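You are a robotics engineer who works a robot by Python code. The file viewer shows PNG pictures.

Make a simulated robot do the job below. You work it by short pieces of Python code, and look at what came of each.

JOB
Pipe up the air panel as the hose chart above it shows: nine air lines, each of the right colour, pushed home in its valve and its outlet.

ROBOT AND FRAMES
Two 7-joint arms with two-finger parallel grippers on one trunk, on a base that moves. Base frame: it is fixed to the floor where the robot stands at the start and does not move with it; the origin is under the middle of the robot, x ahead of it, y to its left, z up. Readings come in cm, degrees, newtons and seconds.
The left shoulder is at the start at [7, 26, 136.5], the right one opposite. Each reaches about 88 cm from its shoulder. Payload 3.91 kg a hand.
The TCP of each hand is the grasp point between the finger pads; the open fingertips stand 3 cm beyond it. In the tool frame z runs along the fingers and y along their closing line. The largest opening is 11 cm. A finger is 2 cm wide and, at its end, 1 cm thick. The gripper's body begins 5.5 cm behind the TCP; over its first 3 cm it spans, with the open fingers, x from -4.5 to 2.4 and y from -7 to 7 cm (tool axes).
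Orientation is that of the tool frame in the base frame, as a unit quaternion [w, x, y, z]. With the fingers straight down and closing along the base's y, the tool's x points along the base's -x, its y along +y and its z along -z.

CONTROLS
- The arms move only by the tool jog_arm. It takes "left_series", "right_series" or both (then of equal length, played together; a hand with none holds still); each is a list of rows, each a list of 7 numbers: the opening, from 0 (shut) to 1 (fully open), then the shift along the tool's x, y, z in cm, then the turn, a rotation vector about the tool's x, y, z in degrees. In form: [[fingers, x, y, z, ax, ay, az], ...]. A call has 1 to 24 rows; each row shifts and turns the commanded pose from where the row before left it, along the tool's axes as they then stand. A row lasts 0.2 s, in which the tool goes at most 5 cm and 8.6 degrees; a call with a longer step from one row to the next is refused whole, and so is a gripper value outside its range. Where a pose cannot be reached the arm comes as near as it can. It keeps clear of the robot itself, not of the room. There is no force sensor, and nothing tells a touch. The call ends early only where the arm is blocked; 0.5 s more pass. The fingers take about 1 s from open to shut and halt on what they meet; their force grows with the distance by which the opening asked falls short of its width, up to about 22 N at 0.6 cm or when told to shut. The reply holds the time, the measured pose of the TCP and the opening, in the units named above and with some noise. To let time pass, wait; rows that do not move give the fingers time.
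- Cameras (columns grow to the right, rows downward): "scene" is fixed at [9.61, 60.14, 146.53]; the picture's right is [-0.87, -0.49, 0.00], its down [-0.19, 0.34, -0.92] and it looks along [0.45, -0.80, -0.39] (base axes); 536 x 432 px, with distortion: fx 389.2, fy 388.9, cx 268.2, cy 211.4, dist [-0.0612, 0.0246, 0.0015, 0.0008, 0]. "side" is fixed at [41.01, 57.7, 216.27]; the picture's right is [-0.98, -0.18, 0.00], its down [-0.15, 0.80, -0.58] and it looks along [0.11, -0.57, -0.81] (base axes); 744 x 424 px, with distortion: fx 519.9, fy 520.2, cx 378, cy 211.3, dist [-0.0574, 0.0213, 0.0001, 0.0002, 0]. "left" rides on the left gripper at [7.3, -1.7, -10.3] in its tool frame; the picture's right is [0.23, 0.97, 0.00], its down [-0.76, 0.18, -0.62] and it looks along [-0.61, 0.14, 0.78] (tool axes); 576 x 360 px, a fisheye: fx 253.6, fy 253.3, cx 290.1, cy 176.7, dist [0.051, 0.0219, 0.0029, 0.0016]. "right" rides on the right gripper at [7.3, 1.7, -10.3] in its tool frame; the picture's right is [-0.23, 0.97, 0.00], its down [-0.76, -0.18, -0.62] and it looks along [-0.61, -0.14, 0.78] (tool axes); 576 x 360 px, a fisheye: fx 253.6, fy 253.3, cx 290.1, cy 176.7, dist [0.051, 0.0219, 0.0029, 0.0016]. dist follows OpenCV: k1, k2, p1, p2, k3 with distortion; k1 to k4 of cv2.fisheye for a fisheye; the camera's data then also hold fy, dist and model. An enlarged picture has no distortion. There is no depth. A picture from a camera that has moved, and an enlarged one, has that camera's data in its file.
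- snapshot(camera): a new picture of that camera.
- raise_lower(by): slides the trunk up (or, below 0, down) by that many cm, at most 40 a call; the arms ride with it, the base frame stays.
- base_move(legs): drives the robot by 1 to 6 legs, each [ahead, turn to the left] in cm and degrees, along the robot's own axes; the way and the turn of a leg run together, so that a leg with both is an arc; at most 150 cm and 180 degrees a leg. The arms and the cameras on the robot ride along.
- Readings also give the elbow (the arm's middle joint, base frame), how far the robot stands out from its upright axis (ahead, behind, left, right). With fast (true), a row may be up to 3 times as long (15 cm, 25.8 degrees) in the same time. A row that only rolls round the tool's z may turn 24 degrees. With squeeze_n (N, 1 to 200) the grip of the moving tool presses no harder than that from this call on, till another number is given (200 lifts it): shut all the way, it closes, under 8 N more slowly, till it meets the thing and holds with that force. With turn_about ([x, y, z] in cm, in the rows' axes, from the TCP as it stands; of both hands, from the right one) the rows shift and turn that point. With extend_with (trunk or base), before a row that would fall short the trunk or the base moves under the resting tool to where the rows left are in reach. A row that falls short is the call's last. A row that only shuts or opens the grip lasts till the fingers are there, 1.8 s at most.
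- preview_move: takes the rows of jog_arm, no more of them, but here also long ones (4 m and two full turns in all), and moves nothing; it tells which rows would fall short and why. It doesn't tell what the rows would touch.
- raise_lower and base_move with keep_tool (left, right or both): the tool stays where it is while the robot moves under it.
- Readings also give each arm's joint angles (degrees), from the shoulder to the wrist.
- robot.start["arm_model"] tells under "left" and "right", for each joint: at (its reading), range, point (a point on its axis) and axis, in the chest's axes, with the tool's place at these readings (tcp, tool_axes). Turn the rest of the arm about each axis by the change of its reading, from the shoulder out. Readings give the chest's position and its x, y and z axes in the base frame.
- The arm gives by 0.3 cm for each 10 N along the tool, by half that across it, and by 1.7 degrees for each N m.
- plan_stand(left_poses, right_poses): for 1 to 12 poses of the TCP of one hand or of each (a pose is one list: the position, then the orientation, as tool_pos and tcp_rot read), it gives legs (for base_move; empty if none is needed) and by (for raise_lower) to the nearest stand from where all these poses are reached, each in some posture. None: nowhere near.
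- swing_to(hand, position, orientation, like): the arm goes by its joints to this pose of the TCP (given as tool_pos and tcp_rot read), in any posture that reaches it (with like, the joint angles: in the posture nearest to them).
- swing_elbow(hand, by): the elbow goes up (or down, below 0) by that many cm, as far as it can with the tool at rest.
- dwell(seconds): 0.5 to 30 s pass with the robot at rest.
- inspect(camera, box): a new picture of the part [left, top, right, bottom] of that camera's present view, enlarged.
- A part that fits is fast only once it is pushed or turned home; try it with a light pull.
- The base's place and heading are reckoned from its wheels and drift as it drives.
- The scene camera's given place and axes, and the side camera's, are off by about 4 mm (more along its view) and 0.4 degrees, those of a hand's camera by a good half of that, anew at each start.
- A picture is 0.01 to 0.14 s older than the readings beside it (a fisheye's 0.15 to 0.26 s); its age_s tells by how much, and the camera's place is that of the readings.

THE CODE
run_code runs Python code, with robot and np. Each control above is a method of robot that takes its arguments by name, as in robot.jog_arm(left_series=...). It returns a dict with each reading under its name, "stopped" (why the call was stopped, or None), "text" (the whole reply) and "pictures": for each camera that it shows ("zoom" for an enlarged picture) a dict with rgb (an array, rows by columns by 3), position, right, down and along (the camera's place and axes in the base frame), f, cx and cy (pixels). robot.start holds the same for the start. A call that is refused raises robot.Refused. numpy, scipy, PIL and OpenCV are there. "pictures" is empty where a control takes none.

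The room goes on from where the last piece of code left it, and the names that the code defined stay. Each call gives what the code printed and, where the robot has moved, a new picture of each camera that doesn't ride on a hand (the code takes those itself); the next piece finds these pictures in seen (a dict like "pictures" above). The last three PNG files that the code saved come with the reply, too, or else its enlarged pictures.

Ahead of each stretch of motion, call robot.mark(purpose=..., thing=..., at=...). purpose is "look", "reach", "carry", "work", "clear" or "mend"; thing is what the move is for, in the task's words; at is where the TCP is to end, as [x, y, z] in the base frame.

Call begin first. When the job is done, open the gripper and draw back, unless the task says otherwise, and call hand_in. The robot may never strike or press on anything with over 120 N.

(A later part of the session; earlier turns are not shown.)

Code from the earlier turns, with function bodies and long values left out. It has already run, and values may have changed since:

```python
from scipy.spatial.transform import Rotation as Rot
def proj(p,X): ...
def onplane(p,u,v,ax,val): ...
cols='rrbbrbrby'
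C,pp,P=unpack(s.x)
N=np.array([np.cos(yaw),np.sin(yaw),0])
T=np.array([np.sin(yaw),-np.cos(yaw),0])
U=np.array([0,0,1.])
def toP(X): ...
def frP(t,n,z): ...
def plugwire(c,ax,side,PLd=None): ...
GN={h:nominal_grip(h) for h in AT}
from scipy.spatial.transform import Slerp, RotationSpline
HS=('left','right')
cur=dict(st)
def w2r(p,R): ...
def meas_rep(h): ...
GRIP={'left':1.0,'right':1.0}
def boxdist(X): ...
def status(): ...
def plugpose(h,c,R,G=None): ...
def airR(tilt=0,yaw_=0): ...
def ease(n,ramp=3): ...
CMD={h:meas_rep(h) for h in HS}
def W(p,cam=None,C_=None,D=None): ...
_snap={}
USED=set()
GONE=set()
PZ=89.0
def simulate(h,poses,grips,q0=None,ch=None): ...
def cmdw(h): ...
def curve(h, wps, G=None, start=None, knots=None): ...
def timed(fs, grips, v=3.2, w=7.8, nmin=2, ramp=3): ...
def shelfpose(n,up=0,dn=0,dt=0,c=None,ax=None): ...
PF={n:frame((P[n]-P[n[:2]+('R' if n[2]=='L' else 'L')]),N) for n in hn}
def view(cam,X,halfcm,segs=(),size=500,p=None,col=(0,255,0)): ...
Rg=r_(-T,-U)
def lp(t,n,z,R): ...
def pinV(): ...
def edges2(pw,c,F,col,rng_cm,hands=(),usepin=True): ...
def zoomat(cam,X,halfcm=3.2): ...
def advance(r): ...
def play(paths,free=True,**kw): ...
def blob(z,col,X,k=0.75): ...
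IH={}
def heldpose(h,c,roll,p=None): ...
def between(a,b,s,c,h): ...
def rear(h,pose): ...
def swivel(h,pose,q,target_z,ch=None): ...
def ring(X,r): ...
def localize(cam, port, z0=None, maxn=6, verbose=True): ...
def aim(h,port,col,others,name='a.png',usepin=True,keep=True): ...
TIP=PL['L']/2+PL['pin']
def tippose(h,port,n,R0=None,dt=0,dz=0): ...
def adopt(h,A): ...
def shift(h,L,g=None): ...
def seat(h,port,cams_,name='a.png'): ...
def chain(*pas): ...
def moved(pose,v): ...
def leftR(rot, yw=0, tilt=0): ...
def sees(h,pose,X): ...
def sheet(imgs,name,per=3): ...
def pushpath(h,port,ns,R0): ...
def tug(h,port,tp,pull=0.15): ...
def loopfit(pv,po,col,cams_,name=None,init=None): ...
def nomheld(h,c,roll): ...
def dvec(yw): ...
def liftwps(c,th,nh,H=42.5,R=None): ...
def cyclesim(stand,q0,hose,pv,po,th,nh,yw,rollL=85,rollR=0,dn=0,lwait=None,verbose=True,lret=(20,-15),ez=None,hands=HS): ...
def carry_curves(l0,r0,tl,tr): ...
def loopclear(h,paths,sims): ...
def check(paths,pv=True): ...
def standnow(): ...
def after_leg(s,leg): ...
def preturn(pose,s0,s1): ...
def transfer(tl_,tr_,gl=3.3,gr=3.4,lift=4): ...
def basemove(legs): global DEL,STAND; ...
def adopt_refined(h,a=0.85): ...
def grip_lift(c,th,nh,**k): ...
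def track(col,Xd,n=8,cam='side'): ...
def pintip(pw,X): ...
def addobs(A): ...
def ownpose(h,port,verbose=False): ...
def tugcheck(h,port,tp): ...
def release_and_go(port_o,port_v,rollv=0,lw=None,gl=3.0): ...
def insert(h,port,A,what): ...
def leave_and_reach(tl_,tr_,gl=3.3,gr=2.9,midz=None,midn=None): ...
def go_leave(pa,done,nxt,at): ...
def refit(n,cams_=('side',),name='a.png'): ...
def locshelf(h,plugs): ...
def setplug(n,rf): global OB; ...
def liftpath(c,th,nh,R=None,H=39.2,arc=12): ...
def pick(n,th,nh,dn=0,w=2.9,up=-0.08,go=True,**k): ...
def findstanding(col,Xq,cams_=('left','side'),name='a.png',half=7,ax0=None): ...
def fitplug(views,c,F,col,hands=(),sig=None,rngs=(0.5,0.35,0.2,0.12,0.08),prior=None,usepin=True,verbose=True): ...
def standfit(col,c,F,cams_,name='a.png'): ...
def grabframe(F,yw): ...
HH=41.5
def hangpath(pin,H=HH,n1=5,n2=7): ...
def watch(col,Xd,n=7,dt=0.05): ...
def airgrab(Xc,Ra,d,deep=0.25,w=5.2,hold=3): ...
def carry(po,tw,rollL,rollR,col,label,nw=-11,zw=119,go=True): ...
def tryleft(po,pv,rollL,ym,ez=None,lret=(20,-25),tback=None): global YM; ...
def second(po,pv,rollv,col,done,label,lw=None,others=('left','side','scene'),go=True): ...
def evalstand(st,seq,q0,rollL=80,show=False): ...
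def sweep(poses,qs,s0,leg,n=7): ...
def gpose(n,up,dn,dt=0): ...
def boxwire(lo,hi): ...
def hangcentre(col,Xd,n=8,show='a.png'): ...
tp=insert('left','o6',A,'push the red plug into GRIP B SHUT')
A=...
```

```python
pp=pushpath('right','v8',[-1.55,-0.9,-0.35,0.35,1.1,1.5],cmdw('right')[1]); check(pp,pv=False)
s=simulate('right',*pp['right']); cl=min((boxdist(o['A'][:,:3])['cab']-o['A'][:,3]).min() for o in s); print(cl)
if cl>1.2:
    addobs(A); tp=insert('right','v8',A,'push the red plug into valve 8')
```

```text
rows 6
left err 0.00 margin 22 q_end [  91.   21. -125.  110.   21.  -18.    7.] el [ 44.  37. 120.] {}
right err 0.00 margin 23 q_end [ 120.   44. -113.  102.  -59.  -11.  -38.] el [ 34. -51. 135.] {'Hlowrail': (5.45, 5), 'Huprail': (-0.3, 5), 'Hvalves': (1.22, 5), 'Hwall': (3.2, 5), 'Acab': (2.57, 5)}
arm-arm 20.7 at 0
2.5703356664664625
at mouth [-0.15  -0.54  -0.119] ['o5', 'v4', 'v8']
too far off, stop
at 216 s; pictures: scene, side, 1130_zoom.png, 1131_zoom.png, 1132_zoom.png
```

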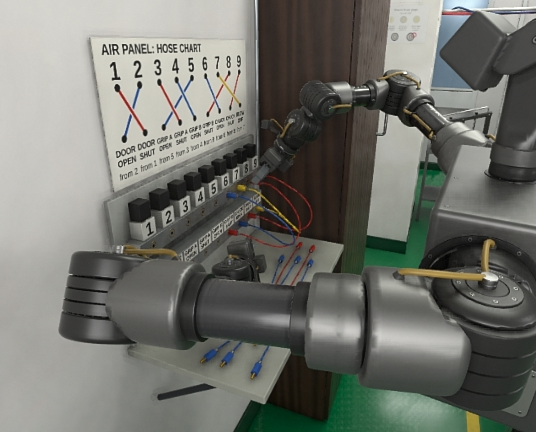

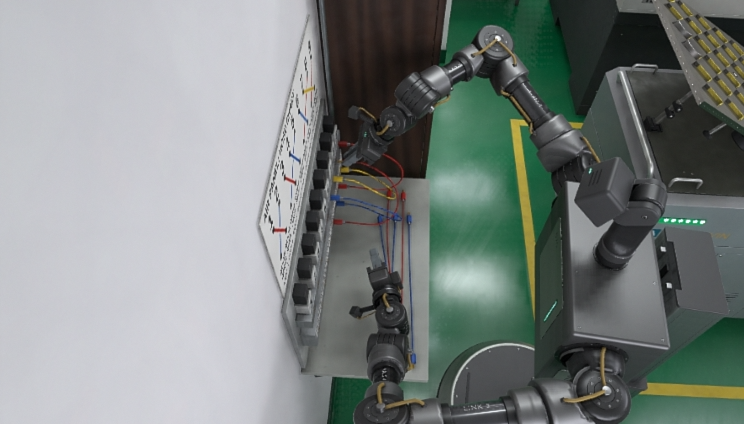

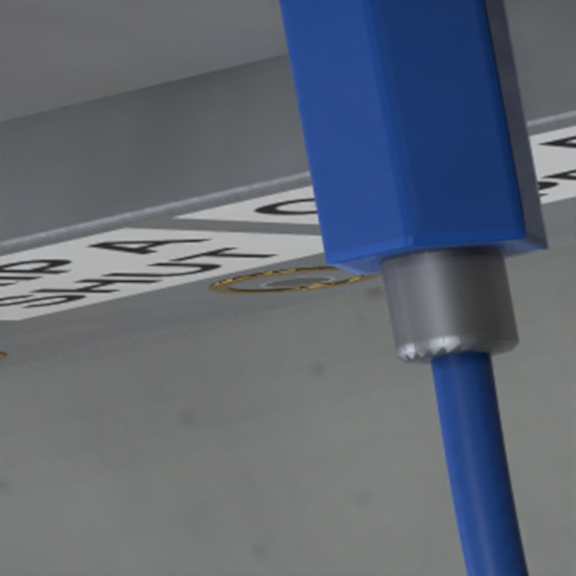

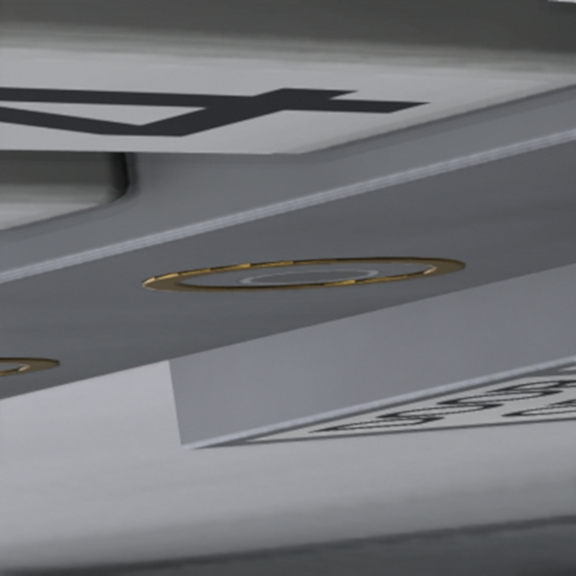

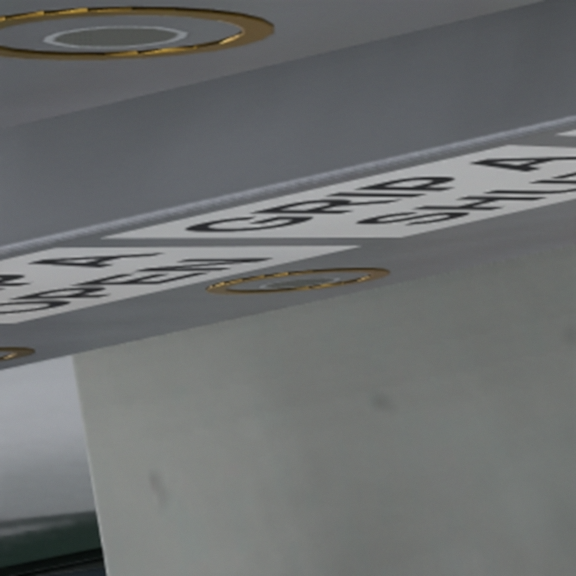

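```python
_snap.clear(); A=aim('right','v8','r',('left','side','scene')); status()
```

```text
right ['o5', 'v4', 'v8'] corr [ 0.04  0.1  -0.02 -0.   -0.04  0.03] res 0.2
left ['o4', 'v4', 'v5', 'v8'] corr [ 0.02  0.03  0.05 -0.12  0.02 -0.03] res 0.6
side [] corr [0. 0. 0. 0. 0. 0.] res None
scene ['v8'] corr [-0.01 -0.01 -0.    0.   -0.   -0.  ] res 0.0
fit n [39, 70, 37, 38] med 0.21 sd [0.006 0.011 0.01 ] [1.5 0.1 0.3] shifts [[0.0, 0.0], [0.03, -0.01], [-0.02, 0.01], [-0.04, -0.0]] dil [[-0.017, -0.02], [-0.003, -0.01], [-0.004, -0.019], [-0.015, -0.004]]
tip off (t,n,z) [-0.133 -0.5   -0.023] axis deg (t,z) [0.19 0.01] tool-cmd [-0.12 -0.18 -0.11] G [-0.428 -0.04   2.793]
left tcpP [ 17.78  -12.889 100.84 ] w 2.99 off [-0.033 -0.159  0.05 ] [ 0.09 -0.08 -0.04] q [  91.   21. -125.  110.   21.  -18.    7.] el [ 44.  37. 120.]
right tcpP [ 43.209  -4.409 112.62 ] w 1.35 off [-0.159 -0.144  0.04 ] [-0.05  0.28  0.41] q [ 121.   46. -113.  107.  -61.  -12.  -36.] el [ 33. -52. 135.]
t 216.4 chest [0.97, -0.9, 121.51] [0.85, -0.83, 0.9]
at 216 s; pictures: a.png
```

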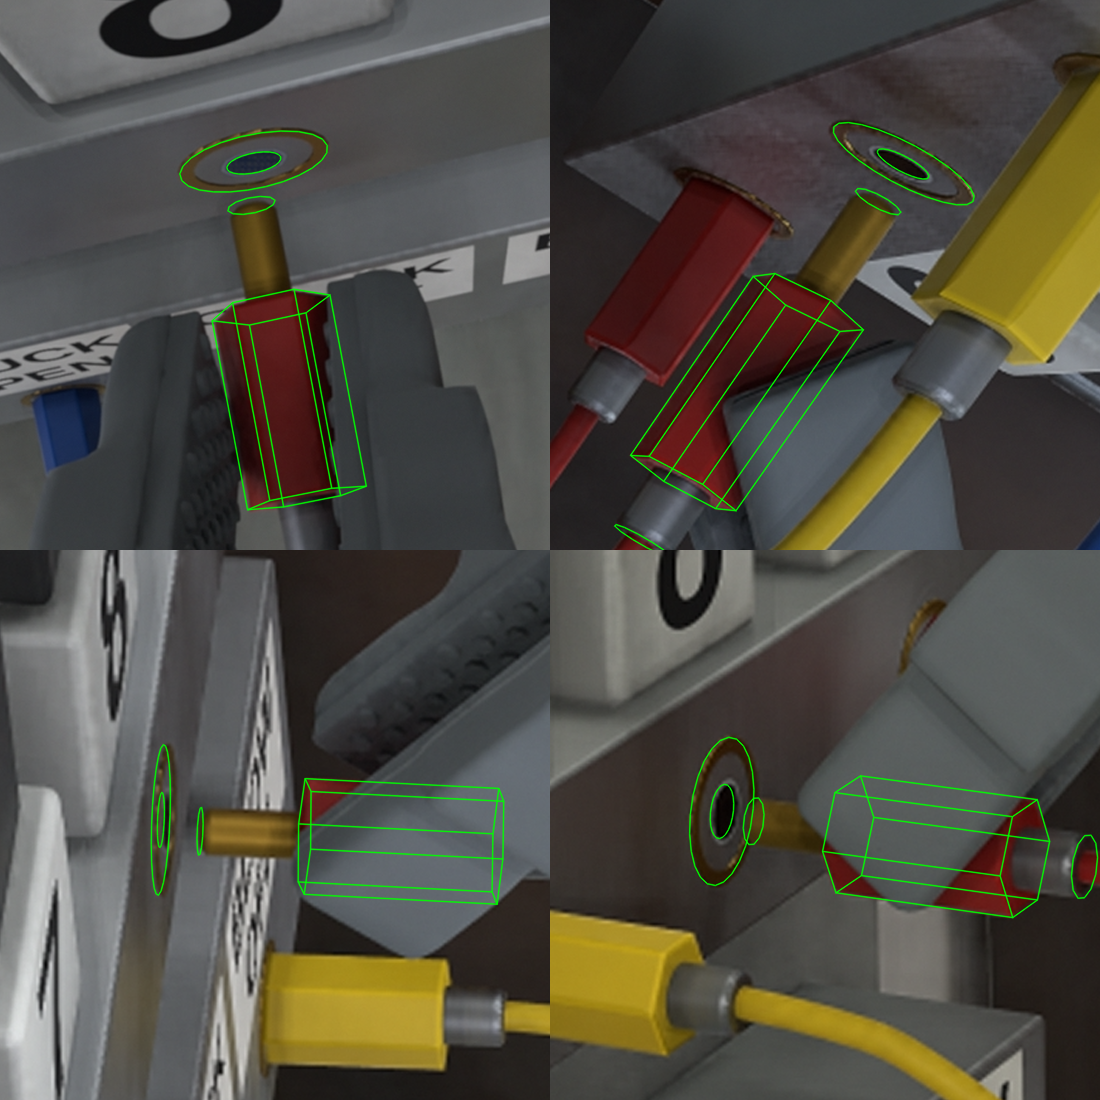

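```python
def finish_push(h,port,A,what):
    adopt(h,A); R0=cmdw(h)[1]
    robot.mark(purpose='work',thing=what,at=[float(x) for x in w2r(*tippose(h,port,1.3))[0]])
    play(pushpath(h,port,[-0.35,-0.2,0.05,0.35,0.7,1.1,1.5,1.85,2.15,2.15],R0),free=False); USED.add(port)
    return seat(h,port,[h,'left' if h=='right' else 'right','side'])
tp=finish_push('right','v8',A,'push the red plug into valve 8')
```

```text
right [] corr [0. 0. 0. 0. 0. 0.] res None
tool-cmd [-0.05 -0.9   0.06] rot [-0.12  0.6  -0.02] plug centre by hand [-0.04 -1.27 -0.09]
at 219 s; pictures: scene, side, a.png
```

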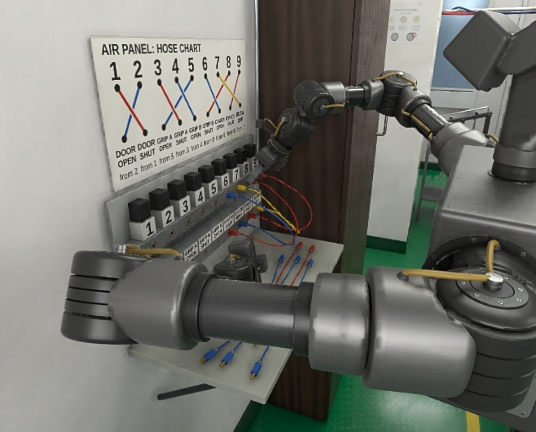

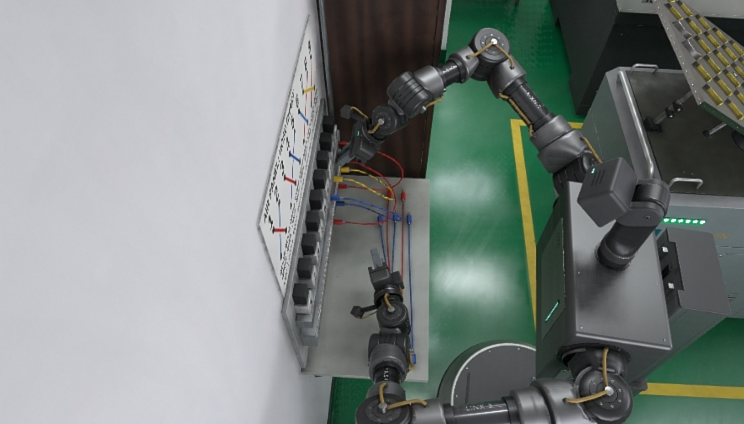

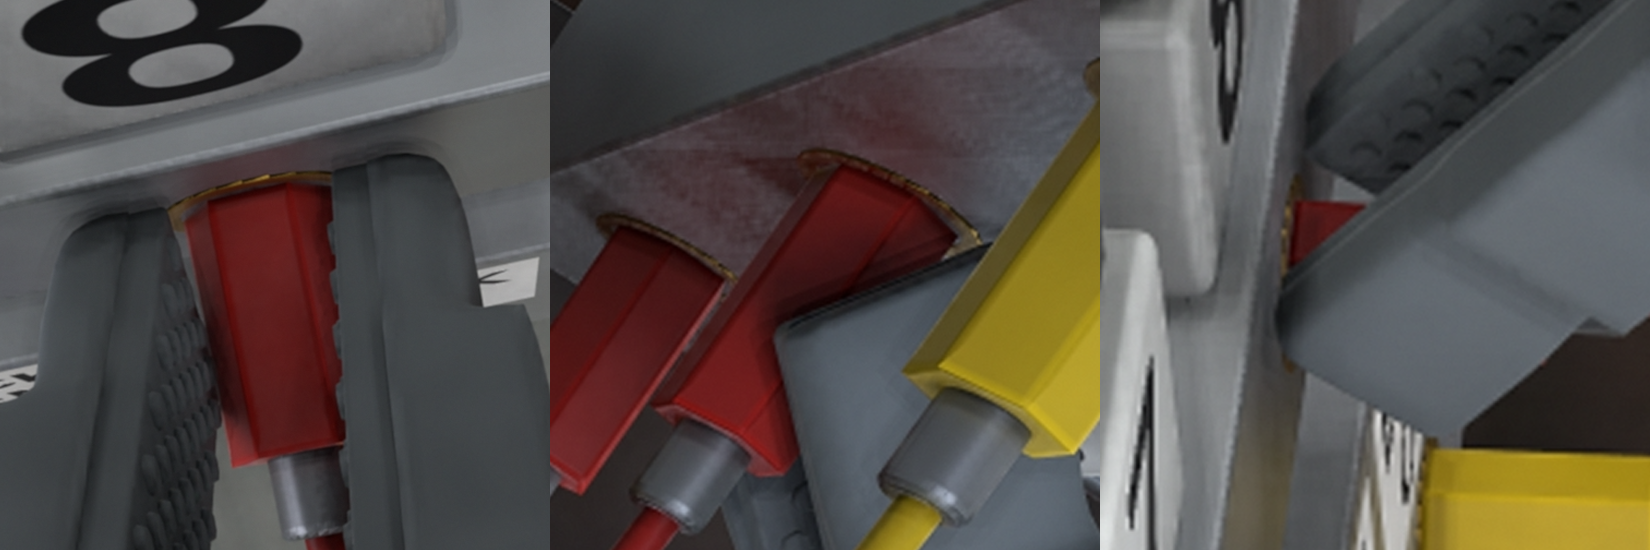

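```python
def depth(port,col,cams_=('left','side'),name=None,h='right',F0=None):
    c0=P[port]-1.18*N; Ls=[l for l in(localize(c,port,zoomat(c,c0,3.4),verbose=False) for c in cams_) if l]
    F0=cmdw(h)[1]@IH[h][1] if F0 is None else F0
    c,F,sh=fitplug([l['pw'] for l in Ls],c0,F0,col,hands=[(cmdw(k),cur[k+'_width']) for k in HS],sig=[0.02]*len(Ls),rngs=(0.2,0.12,0.08),usepin=False,verbose=False)
    print(port,'plug centre',(toP(c)-toP(P[port])).round(3),sh.round(2).tolist()); return c,Ls
c1,L1=depth('v8','r')
tp=(tp[0]+N*(-1.19-(tp[0]+tp[1]@IH['right'][0]-P['v8'])@N),tp[1])
play(tug('right','v8',tp),free=False)
c2,L2=depth('v8','r'); d_=meas_rep('right')[0]-CMD['right'][0]; print('pull',d_@N)
sheet([view(None,P['v8']-1.2*N,3,[],p=l['z']) for l in L1+L2],'a.png',2)
```

```text
v8 plug centre [-0.28  -1.223 -0.11 ] [[-0.0, 0.0], [0.0, 0.0]]
v8 plug centre [ 0.028 -1.168 -0.054] [[-0.01, 0.01], [-0.02, 0.0]]
pull 0.13552320969788403
at 220 s; pictures: scene, side, a.png
```

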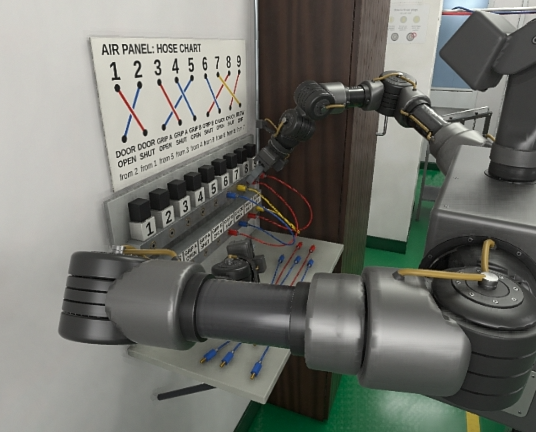

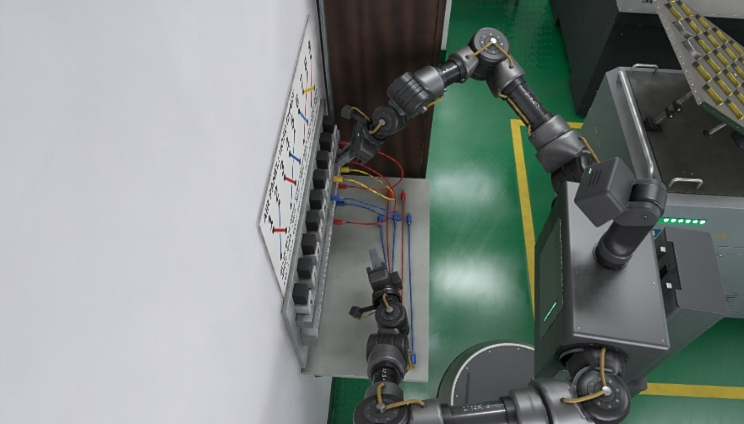

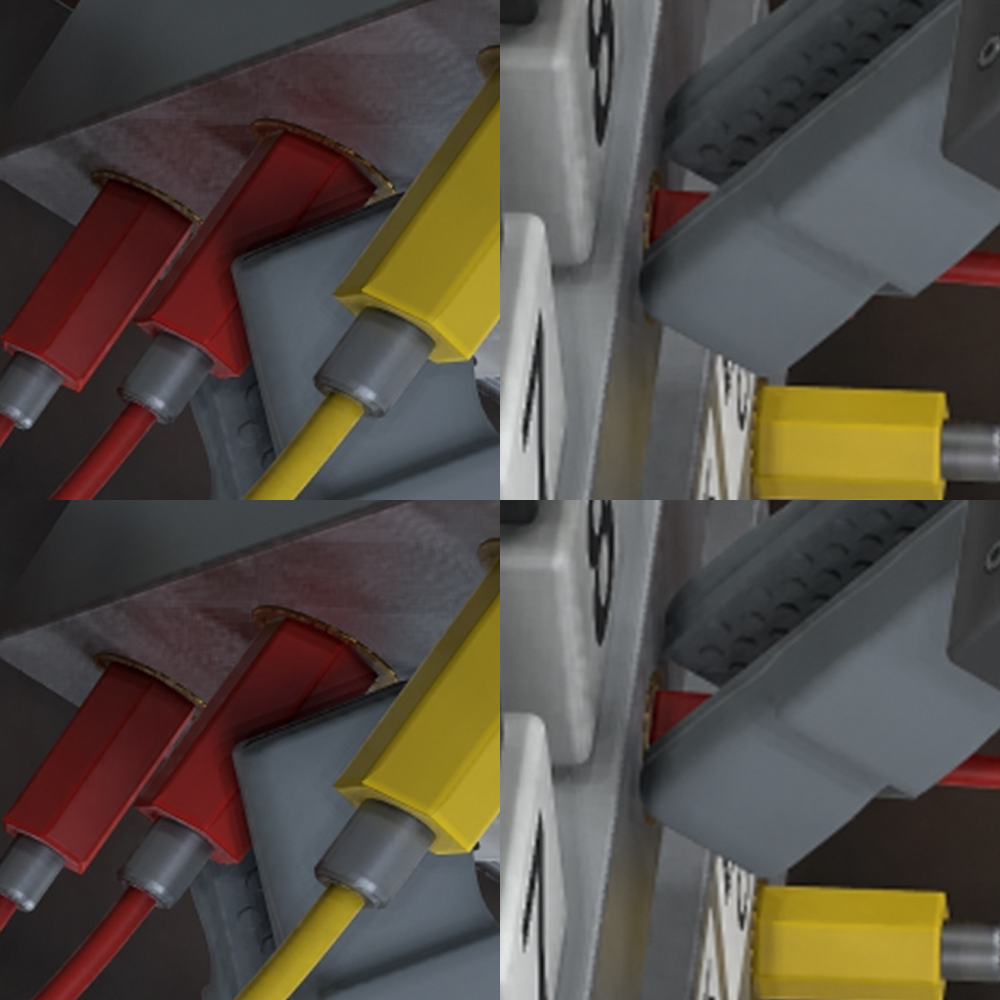

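```python
loopfit('v8','o6','r',['left','side','scene'],name='b.png')
def refit2(n,cams_,name='a.png',yaws=(0,12,-12,24,-24)):
    col=cols[int(n[1])]; zs=[z for z in(zoomat(c,P[n],4) for c in cams_) if z is not None]; c0=P[n].copy()
    b=blob(zs[0],col,c0,0.8)
    if b is not None: c0=onplane(*b,2,PZ)
    pr=lambda c,F:np.array([(c[2]-PZ)/0.01,F[2,0]/0.005,F[2,1]/0.02]); best=None; vs=[W(z) for z in zs]
    for y in yaws:
        F0=Rot.from_rotvec(U*np.radians(y)).as_matrix()@PF[n]
        c,F,sh=fitplug(vs,c0,F0,col,hands=[(cmdw(h),cur[h+'_width']) for h in HS],sig=[0.02 if z['cam'] not in HS else 0.12 for z in zs],prior=pr,verbose=False); sc=0
        for v,s_ in zip(vs,sh):
            v=dict(v); px=v['f']/((c-v['position'])@v['along']); v['cx']+=s_[0]*px; v['cy']+=s_[1]*px
            sc+=sum(abs((m-proj(v,F@l+c))@nr)/px<0.025 for l,m,nr,_ in edges2(v,c,F,col,0.08))
        if best is None or sc>best[0]: best=(sc,c,F,sh)
    sc,c,F,sh=best
    print(n,'moved',(toP(c)-toP(P[n])).round(2),'now',toP(c).round(2),'yaw',np.degrees(np.arcsin(F[:,0]@N)).round(1),'score',sc)
    ims=[view(None,c,3.2,plugwire(c,F[:,0],F[:,1]),p=z) for z in zs]
    if name: sheet(ims,name,len(zs))
    return c,F,sh,ims
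ims=[]
for n in['h3L','h5L','h7L']:
    rf=refit2(n,('scene',),None); setplug(n,rf); ims+=rf[3]
sheet(ims,'a.png',3)
```

```text
v8o6 [[43.4, -3.2, 110.1], [43.6, -6.7, 108.8], [43.8, -10.3, 105.8], [43.4, -13.8, 102.5], [41.9, -16.2, 99.5], [39.2, -16.5, 97.3], [36.1, -15.2, 96.1], [33.7, -12.6, 96.1], [32.0, -9.4, 97.1], [31.2, -6.0, 98.5]]
h3L moved [-0.23 -0.39  0.  ] now [ -2.39 -12.78  88.74] yaw 16.8 score 88
h5L moved [ 0.01 -0.04  0.  ] now [ -1.75 -16.5   88.74] yaw 3.6 score 80
h7L moved [-0.03 -0.02 -0.  ] now [ -2.19 -23.02  88.74] yaw -2.9 score 77
at 220 s; pictures: b.png, a.png
```

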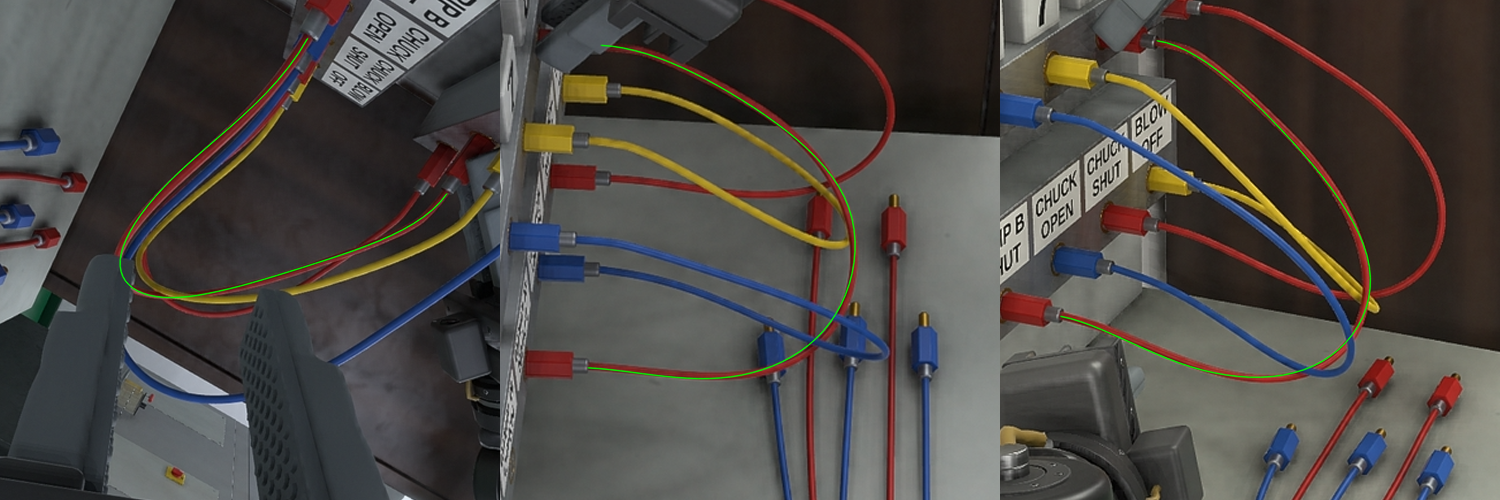

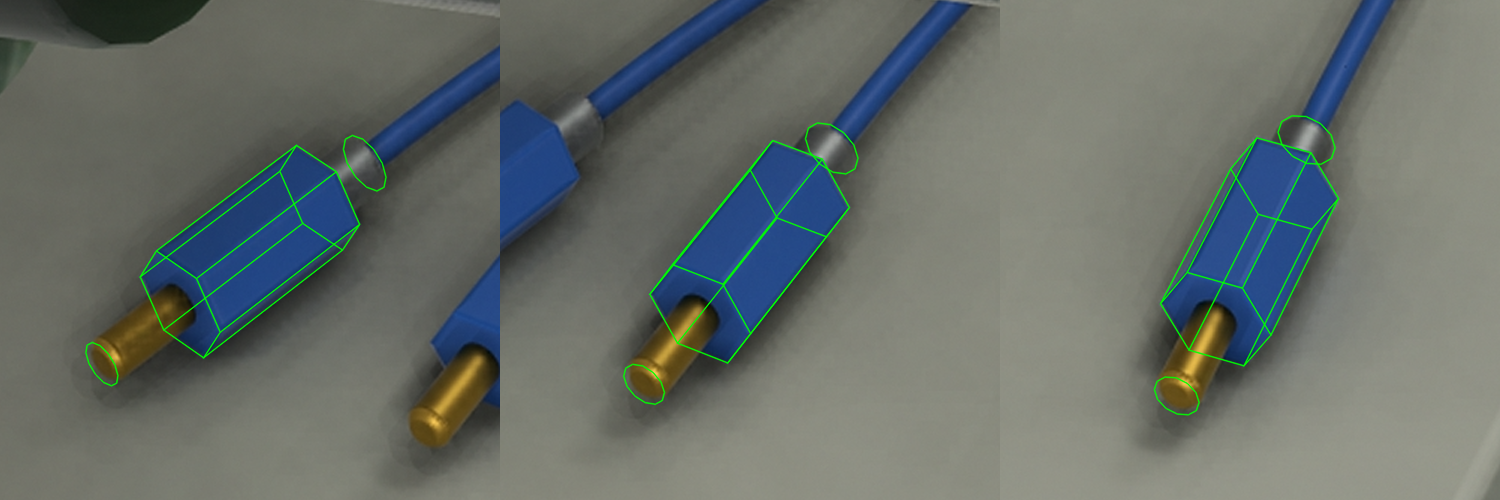

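```python
hov=shelfpose('h3L',5,0,1.0)
pa=leave_and_reach(lp(-13,-13,96,airR(-20)),hov,gr=2.5,midn=-11); ok=check(pa)
pb=timed({'right':curve('right',[shelfpose('h3L',1.8),shelfpose('h3L',-0.08)],start=hov,knots=[0,0.55,1])},{'right':2.5/11},v=1.5,nmin=5)
check(chain(pa,pb),pv=False)
print(np.round(np.array(pa['right'][1])*11,2),np.round(np.array(pa['left'][1])*11,2))
```

```text
rows 25
left err 0.00 margin 11 q_end [ 104.   62. -135.  109.   -4.   32.   64.] el [ 27.  58. 124.] {}
right err 0.00 margin 21 q_end [  95.    9. -108.  101.  -33.   -6.  -80.] el [ 46. -29. 124.] {'Hshelf': (5.13, 24), 'Hlowrail': (5.59, 1), 'Huprail': (0.06, 1), 'Hvalves': (0.91, 2), 'Hwall': (3.56, 1), 'Acab': (2.73, 0)}
arm-arm 9.3 at 24
  loops right {'v7o9': (3.6, 1, 3), 'v9o8': (3.5, 2, 2), 'v8o6': (1.2, 0, 3)}
preview: every row is in reach
rows 32
left err 0.00 margin 11 q_end [ 103.   62. -134.  109.   -5.   32.   64.] el [ 27.  58. 124.] {}
right err 0.00 margin 21 q_end [  89.    7. -111.   97.  -29.   -9.  -84.] el [ 46. -28. 120.] {'Hshelf': (0.05, 31), 'Hlowrail': (5.59, 1), 'Huprail': (0.06, 1), 'Hvalves': (0.91, 2), 'Hwall': (3.56, 1), 'Acab': (2.73, 0)}
arm-arm 9.2 at 26
  loops right {'v7o9': (3.6, 1, 3), 'v9o8': (3.5, 2, 2), 'v8o6': (1.2, 0, 3)}
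[2.   2.8  2.8  2.79 2.78 2.76 2.75 2.73 2.72 2.7  2.69 2.67 2.66 2.64 2.63 2.61 2.6  2.58 2.57 2.55 2.54 2.52 2.51 2.5  2.5 ] [3.   3.   3.   3.01 3.02 3.04 3.05 3.07 3.08 3.1  3.11 3.13 3.14 3.16 3.17 3.19 3.2  3.22 3.23 3.25 3.26 3.28 3.29 3.3  3.3 ]
at 220 s; pictures: scene, side
```

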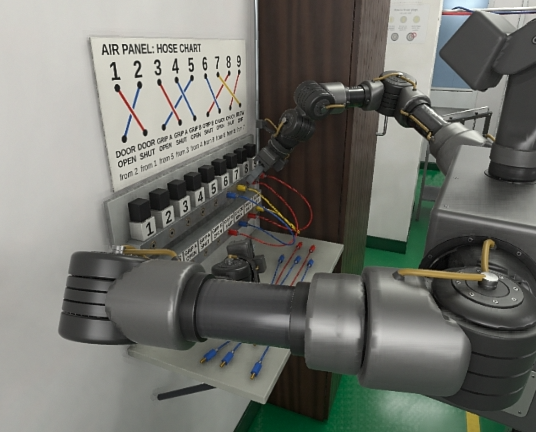

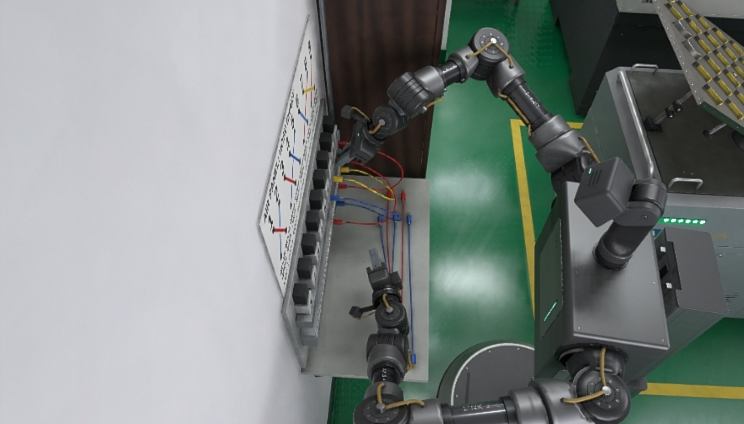

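```python
def setgrips(pa,gr,gl):
    n=len(pa['right'][0]); return {'right':(pa['right'][0],[2.0/11]+[gr/11]*(n-1)),'left':(pa['left'][0],[gl/11]*n)}
pa=setgrips(pa,2.5,3.0)
go_leave(pa,'red air line, valve 8 to GRIP B SHUT','blue air line for valve 4',shelfpose('h3L',0)); status()
rf=refit2('h3L',('side','right','scene'),yaws=(0,)); setplug('h3L',rf); ims=rf[3]
for n in['h4L','h5L','h6L']:
    try: rf=refit2(n,('side',) if n!='h5L' else ('side','right'),None,yaws=(0,10,-10)); setplug(n,rf); ims+=rf[3][:1]
    except Exception as e: print(n,e)
sheet(ims,'a.png',3); locshelf('right',['h3L','h5L','h7L'])
zs=[zoomat('side',P[p]-1.5*N,2.4) for p in('v6','v7','v8','v9')]
sheet([view(None,P[p]-1.5*N,2.4,plugwire(P[p]-1.18*N,N,T),p=z,size=450) for p,z in zip(('v6','v7','v8','v9'),zs)],'b.png',4)
```

```text
left tcpP [-15.199 -13.035  97.45 ] w 2.99 off [-0.098 -0.06   0.051] [ 0.08 -0.25  0.05] q [  96.   65. -121.  109.  -13.   32.   61.] el [ 26.  59. 121.]
right tcpP [  0.225 -13.147  96.44 ] w 2.47 off [-0.028  0.018  0.17 ] [ 0.11  0.02 -0.23] q [  96.    8. -108.  101.  -32.   -6.  -79.] el [ 46. -29. 124.]
t 226.2 chest [0.94, -0.9, 121.28] [0.85, -0.83, 0.9]
h3L moved [-0.01 -0.   -0.  ] now [ -2.39 -12.78  88.74] yaw 16.9 score 258
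h4L moved [-0.6  -5.62 -0.  ] now [  6.14 -19.87  88.74] yaw -1.3 score 71
h5L moved [-0.    0.02 -0.  ] now [ -1.75 -16.49  88.74] yaw 3.6 score 90
h6L moved [-0.02 -0.   -0.  ] now [  6.14 -19.85  88.74] yaw -1.3 score 71
right ['h3L', 'h7L', 'o1', 'o2'] res 0.6 tool-cmd [-0.05  0.15  0.13] sd [0.029 0.023 0.013]
at 226 s; pictures: scene, side, a.png, b.png
```

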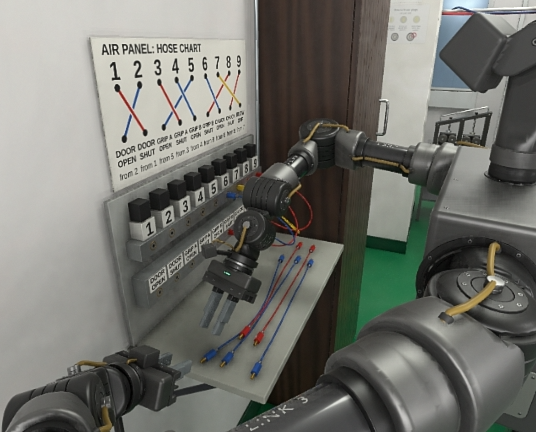

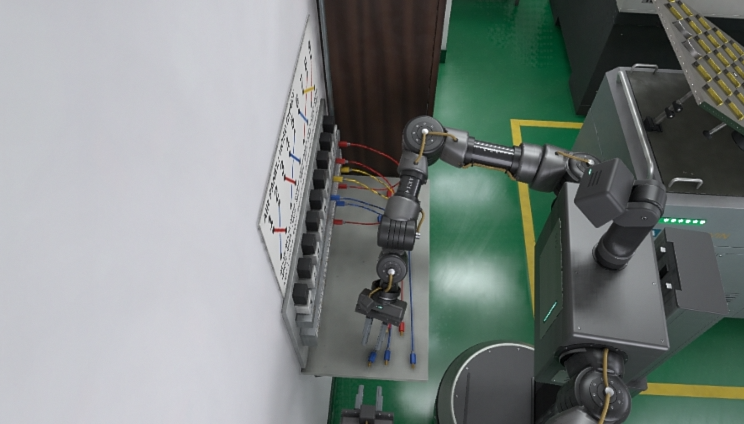

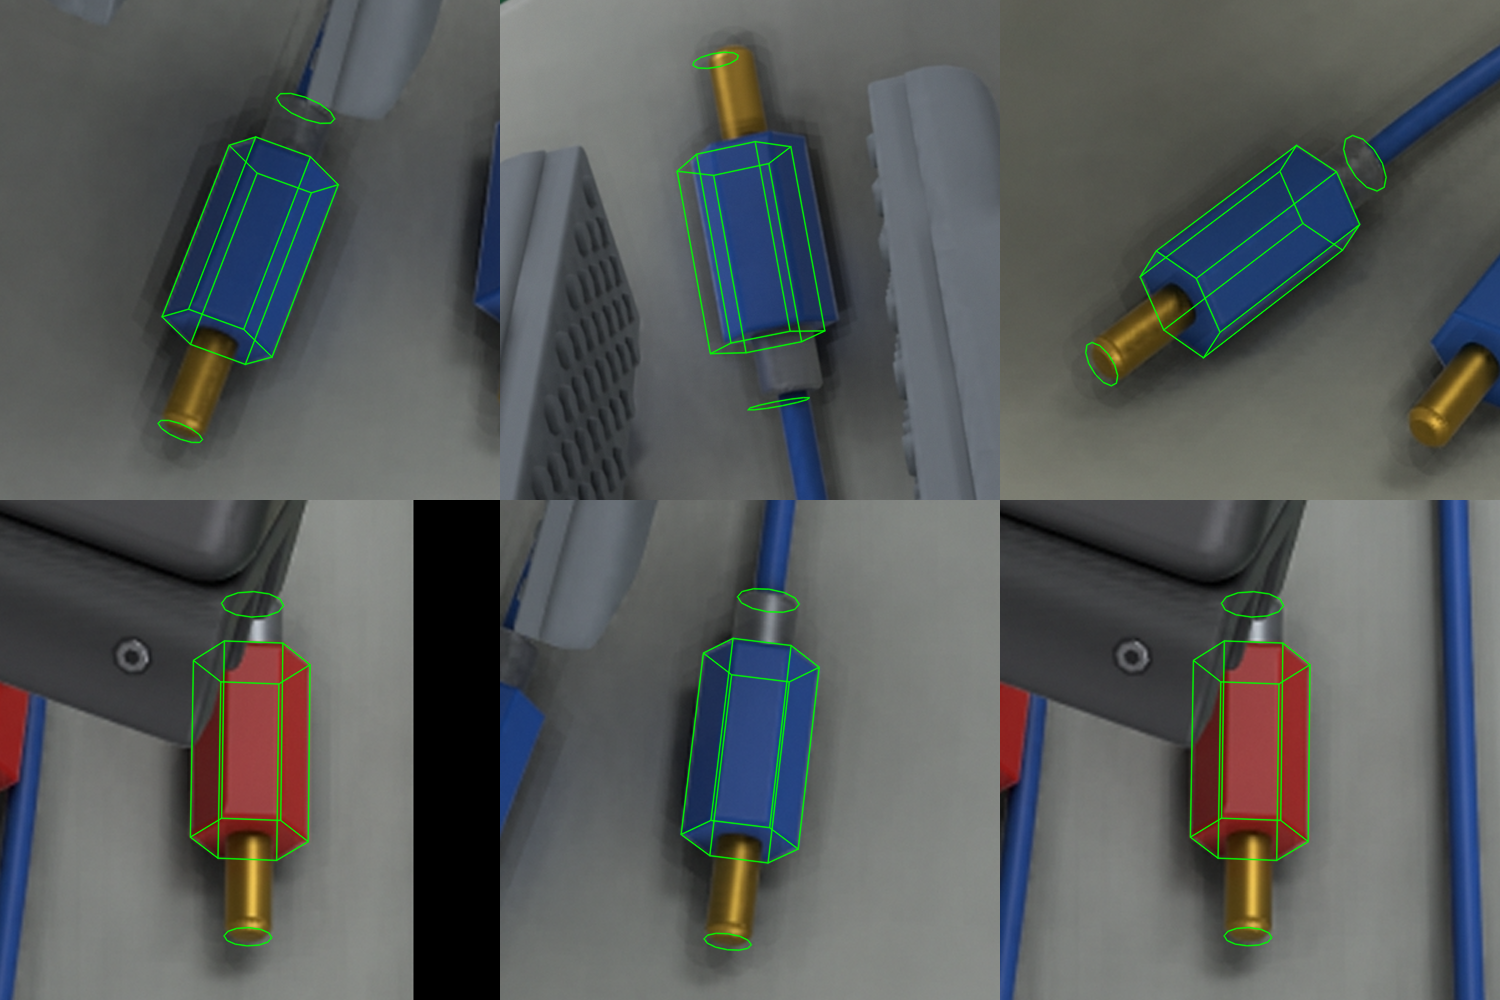

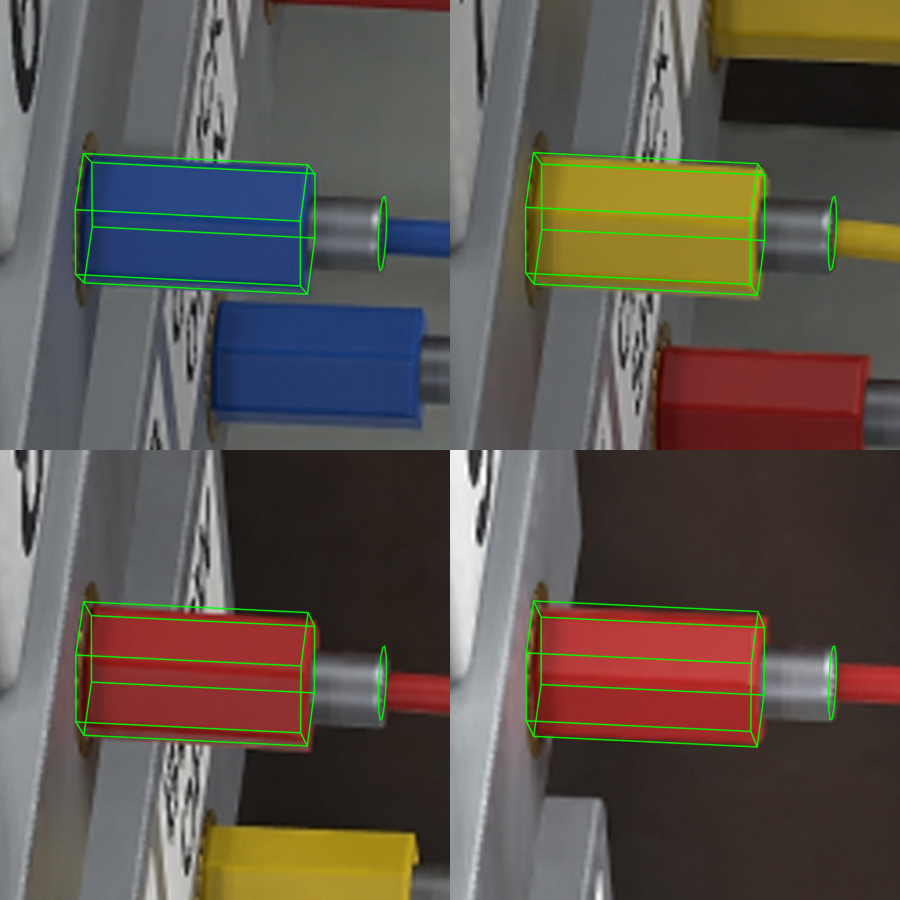

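```python
P['h4L']=frP(6.7,-16.0,PZ)
_snap.clear(); locshelf('right',['h3L','h5L','h7L'])
def liftpath2(c,th,nh,R1=None,H=36.6,arc=12,Ha=36.9):
    R0=cmdw('right')[1]; R1=Rg if R1 is None else R1; t0,n0,_=toP(c); ta=th-arc; pts=[]; sl=Slerp([0,1],Rot.from_matrix([R0,R1]))
    for x in(3,12,22,30): pts.append((t0+(ta-0.5-t0)*(x/31)**1.5,n0+(nh-n0)*min(1,x/25),x,min(1,max(0,(x-3)/22))))
    pts+=[(ta+0.3,nh,Ha-0.9,1),(ta+arc*0.35,nh,Ha,1),(th,nh,H,1)]
    kn=np.r_[0,np.cumsum([1.2,2.4,2.6,2.2,2.2,1.8,2.6])]; kn/=kn[-1]
    return curve('right',[plugpose('right',frP(t,n,PZ+x),sl(s).as_matrix()) for t,n,x,s in pts],knots=kn)
def pick2(n,th,nh,w,label,up=-0.08,dn=0,g=None,g1=None,**k):
    g=g or shelfpose(n,up,dn); g1=g1 or shelfpose(n,1.8,dn); pa=timed({'right':curve('right',[g1,g],knots=[0,0.55,1])},{'right':w/11},v=1.5,nmin=5)
    pa=chain(pa,{'right':([g,g],[1.7/11,0])})
    if not check(pa): return
    play(pa,free=False); print('width',cur['right_width']); GONE.add(n[:2])
    if not 1.1<cur['right_width']<1.55: return
    pa=timed({'right':liftpath2(P[n]+dn*N,th,nh,**k)},{'right':0},v=3.6,nmin=18,ramp=2)
    if check(pa):
        robot.mark(purpose='carry',thing=label,at=[float(x) for x in w2r(*pa['right'][0][-1])[0]]); play(pa); status(); return True
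th,nh=8,-11
pick2('h3L',th,nh,2.5,'blue air line for valve 4')
Xq=frP(th+11,nh,PZ+1.5); sheet([view(c,Xq,10,[]) for c in('left','side','scene')],'a.png',3)
```

```text
right ['h3L', 'h7L', 'o1', 'o2'] res 0.6 tool-cmd [-0.01  0.02  0.02] sd [0.029 0.023 0.013]
rows 9
left err 0.00 margin 26 q_end [  96.   65. -121.  109.  -13.   32.   61.] el [ 26.  59. 121.] {}
right err 0.00 margin 29 q_end [  90.    6. -111.   96.  -29.   -9.  -83.] el [ 46. -28. 120.] {'Hshelf': (0.05, 6)}
arm-arm 9.1 at 1
preview: every row is in reach
width 1.37
rows 19
left err 0.00 margin 26 q_end [  96.   65. -121.  109.  -13.   32.   61.] el [ 26.  59. 121.] {}
right err 0.00 margin 26 q_end [ 126.   18. -100.   84.  -46.   47.  -91.] el [ 39. -35. 143.] {'Hshelf': (0.64, 0), 'Hvalves': (5.95, 8)}
arm-arm 8.1 at 3
preview: every row is in reach
left tcpP [-15.209 -13.034  97.45 ] w 2.99 off [-0.091 -0.05   0.043] [ 0.12 -0.21 -0.1 ] q [  95.   65. -122.  109.  -12.   32.   60.] el [ 26.  59. 122.]
right tcpP [  9.431 -10.824 127.85 ] w 1.37 off [-0.184  0.052  0.037] [-0.05  0.02 -0.05] q [124.  18. -98.  85. -47.  45. -91.] el [ 39. -35. 143.]
t 233.1 chest [0.9, -0.73, 122.25] [0.85, -0.83, 0.9]
at 234 s; pictures: scene, side, a.png
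```

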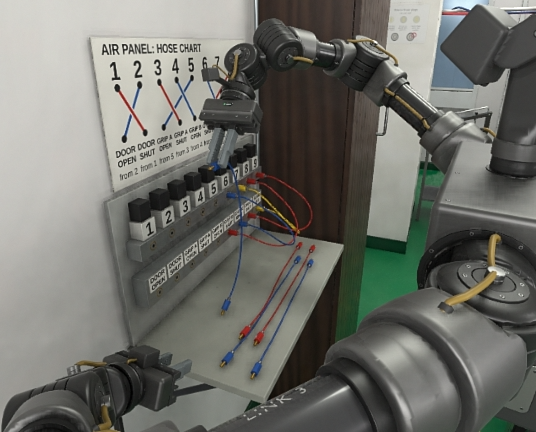

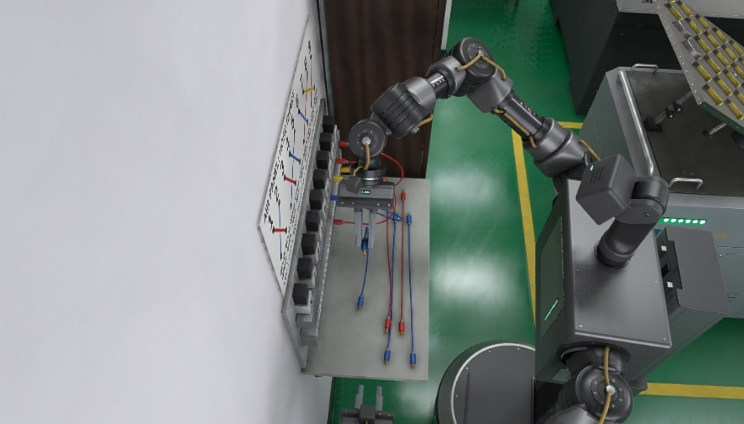

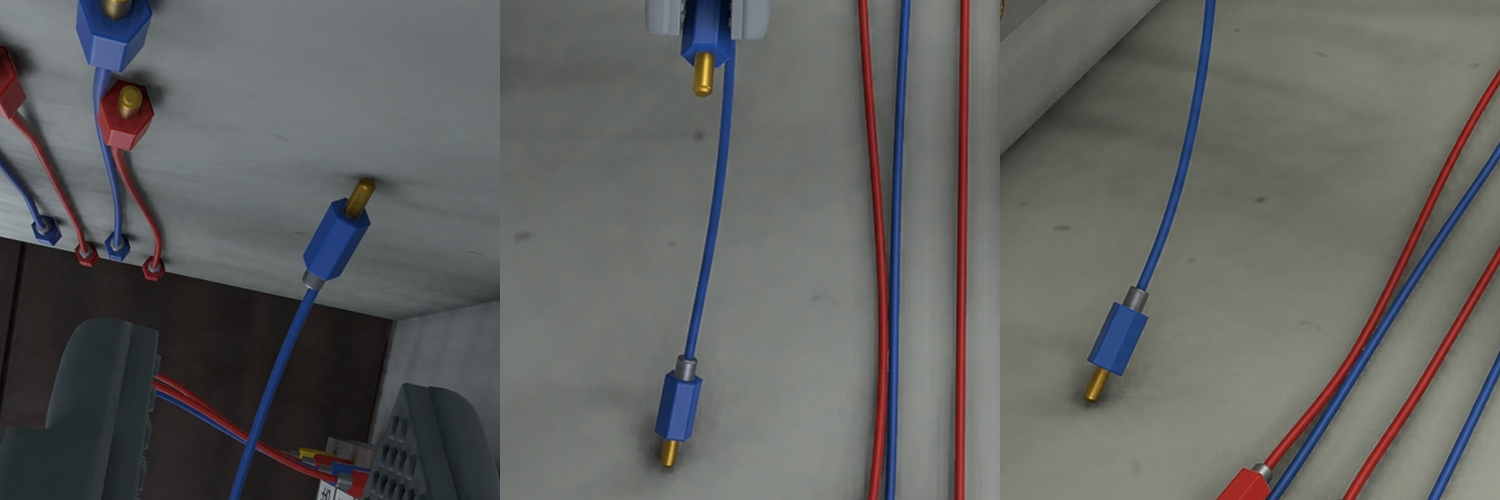

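```python
_snap.clear(); Xq=frP(11,-9.5,PZ+1.2)
c,F=findstanding('b',Xq,('left','side','scene'),half=5); pin=c+TIP*F[:,0]; print(toP(pin))
def hangplan(pin,yw,n1=9,n2=7,back=3.4,lvia=None):
    tp_,np_,_=toP(pin); r0=cmdw('right'); c0=r0[0]+r0[1]@GN['right'][0]; a0=toP(c0); pd=r0[1]@GN['right'][1]; pd[2]=0; pd/=np.linalg.norm(pd)
    a1=toP(np.r_[pin[:2],PZ+39.6]+6.4*pd); rp_=[]
    for i in range(1,n1+1):
        s=i/n1; sl=min(1,s/0.7); sl=sl*sl*(3-2*sl); sv=s*s*(3-2*s)*0.6+0.4*s
        rp_.append(plugpose('right',frP(a0[0]+(a1[0]-a0[0])*sl,a0[1]+(a1[1]-a0[1])*sl,a0[2]+(a1[2]-a0[2])*sv),r0[1]))
    for s in np.linspace(0,1,n2+1)[1:]: rp_.append(plugpose('right',frP(a1[0],a1[1],a1[2]+(HH-39.6)*s**1.1),r0[1]))
    Xd=np.r_[pin[:2],PZ+HH-38.7]; d=dvec(yw); Ra=airR(0,yw)
    fl=curve('left',(lvia or [])+[plugpose('left',Xd-back*d,Ra)]); lp_=[fl(s) for s in ease(len(rp_),3)]
    return {'left':(lp_,[max(GRIP['left'],4.1/11)]+[5.2/11]*(len(rp_)-1)),'right':(rp_,[0]*len(rp_))},Xd,d,Ra
pa,Xd,d,Ra=hangplan(pin,0); ok=check(pa)
```

```text
blob [11.85 -8.79 90.32] [0.06 0.11 0.1 ]
standing [12.04 -8.72 90.18] axis [-0.687  0.149 -0.712] corner dir [-0.05  0.97  0.25] score 257 tip z 88.4 [[0.0, 0.0], [-0.01, -0.02], [0.05, 0.08]]
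[10.327 -8.344 88.398]
rows 16
left err 0.00 margin 25 q_end [  95.   28. -118.   98.  -23.   10.   80.] el [ 42.  41. 124.] {'Hshelf': (2.51, 15), 'Hlowrail': (2.69, 15), 'Huprail': (3.21, 15), 'Hvalves': (5.15, 15), 'Hwall': (5.99, 15), 'Alowrail': (4.13, 15), 'Auprail': (3.51, 15), 'Avalves': (5.45, 15)}
right err 0.00 margin 31 q_end [ 129.    8. -102.   68.  -48.   55.  -94.] el [ 38. -28. 145.] {'Hwall': (5.94, 6)}
arm-arm 17.7 at 15
preview: every row is in reach
at 234 s; pictures: scene, side, a.png
```

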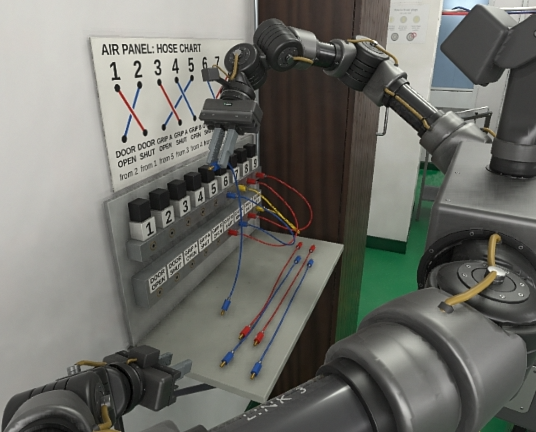

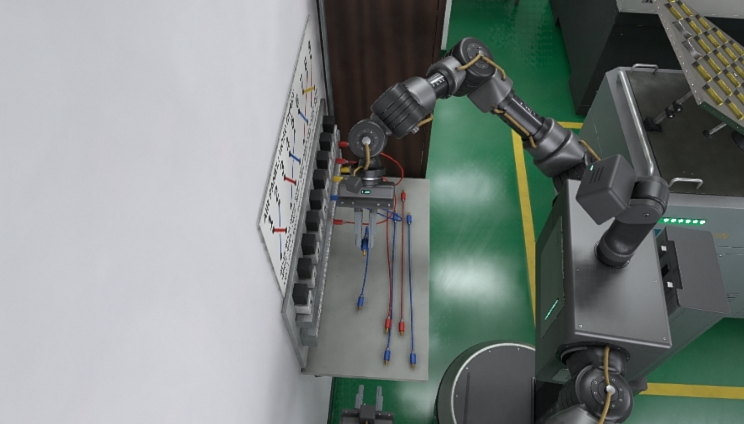

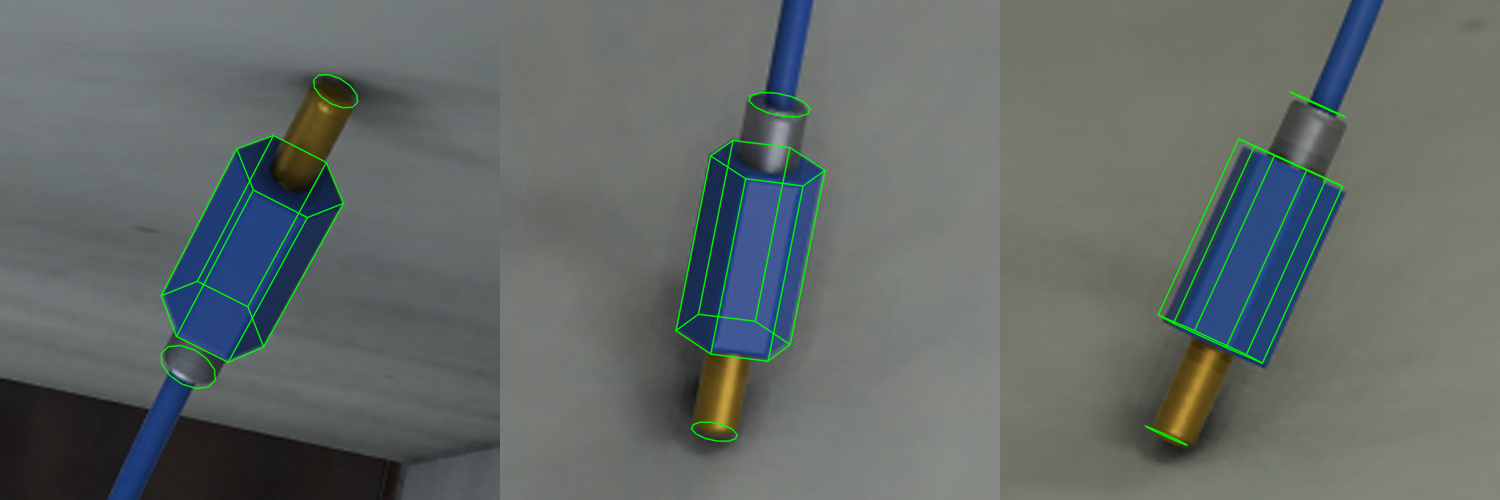

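```python
robot.mark(purpose='reach',thing='second plug of the blue air line',at=[float(x) for x in w2r(*plugpose('left',Xd,Ra))[0]]); play(pa); status()
out,ps_=watch('b',Xd,n=10); print(toP(Xd)); sheet([view(None,Xd,6,plugwire(Xd,-U,N),p=p) for p in ps_[:6]],'a.png',3)
```

```text
left tcpP [ 5.529 -8.244 93.42 ] w 5.2 off [ 0.047  0.035 -0.081] [-0.06 -0.13 -0.08] q [  94.   28. -117.   99.  -23.   10.   79.] el [ 42.  41. 123.]
right tcpP [  5.642  -8.147 132.74 ] w 1.37 off [0.015 0.066 0.029] [-0.03  0.01 -0.03] q [ 129.    8. -102.   68.  -48.   55.  -94.] el [ 38. -28. 145.]
t 237.7 chest [1.03, -0.76, 122.15] [0.85, -0.83, 0.9]
pin t [ 9.8 11.6 12.5 12.2 10.7  9.2  8.8  9.9 10.9 12.2] n [-8.6 -9.  -9.  -8.4 -7.8 -7.6 -7.9 -8.5 -8.9 -8.9]
[10.327 -8.344 91.537]
at 239 s; pictures: scene, side, a.png
```

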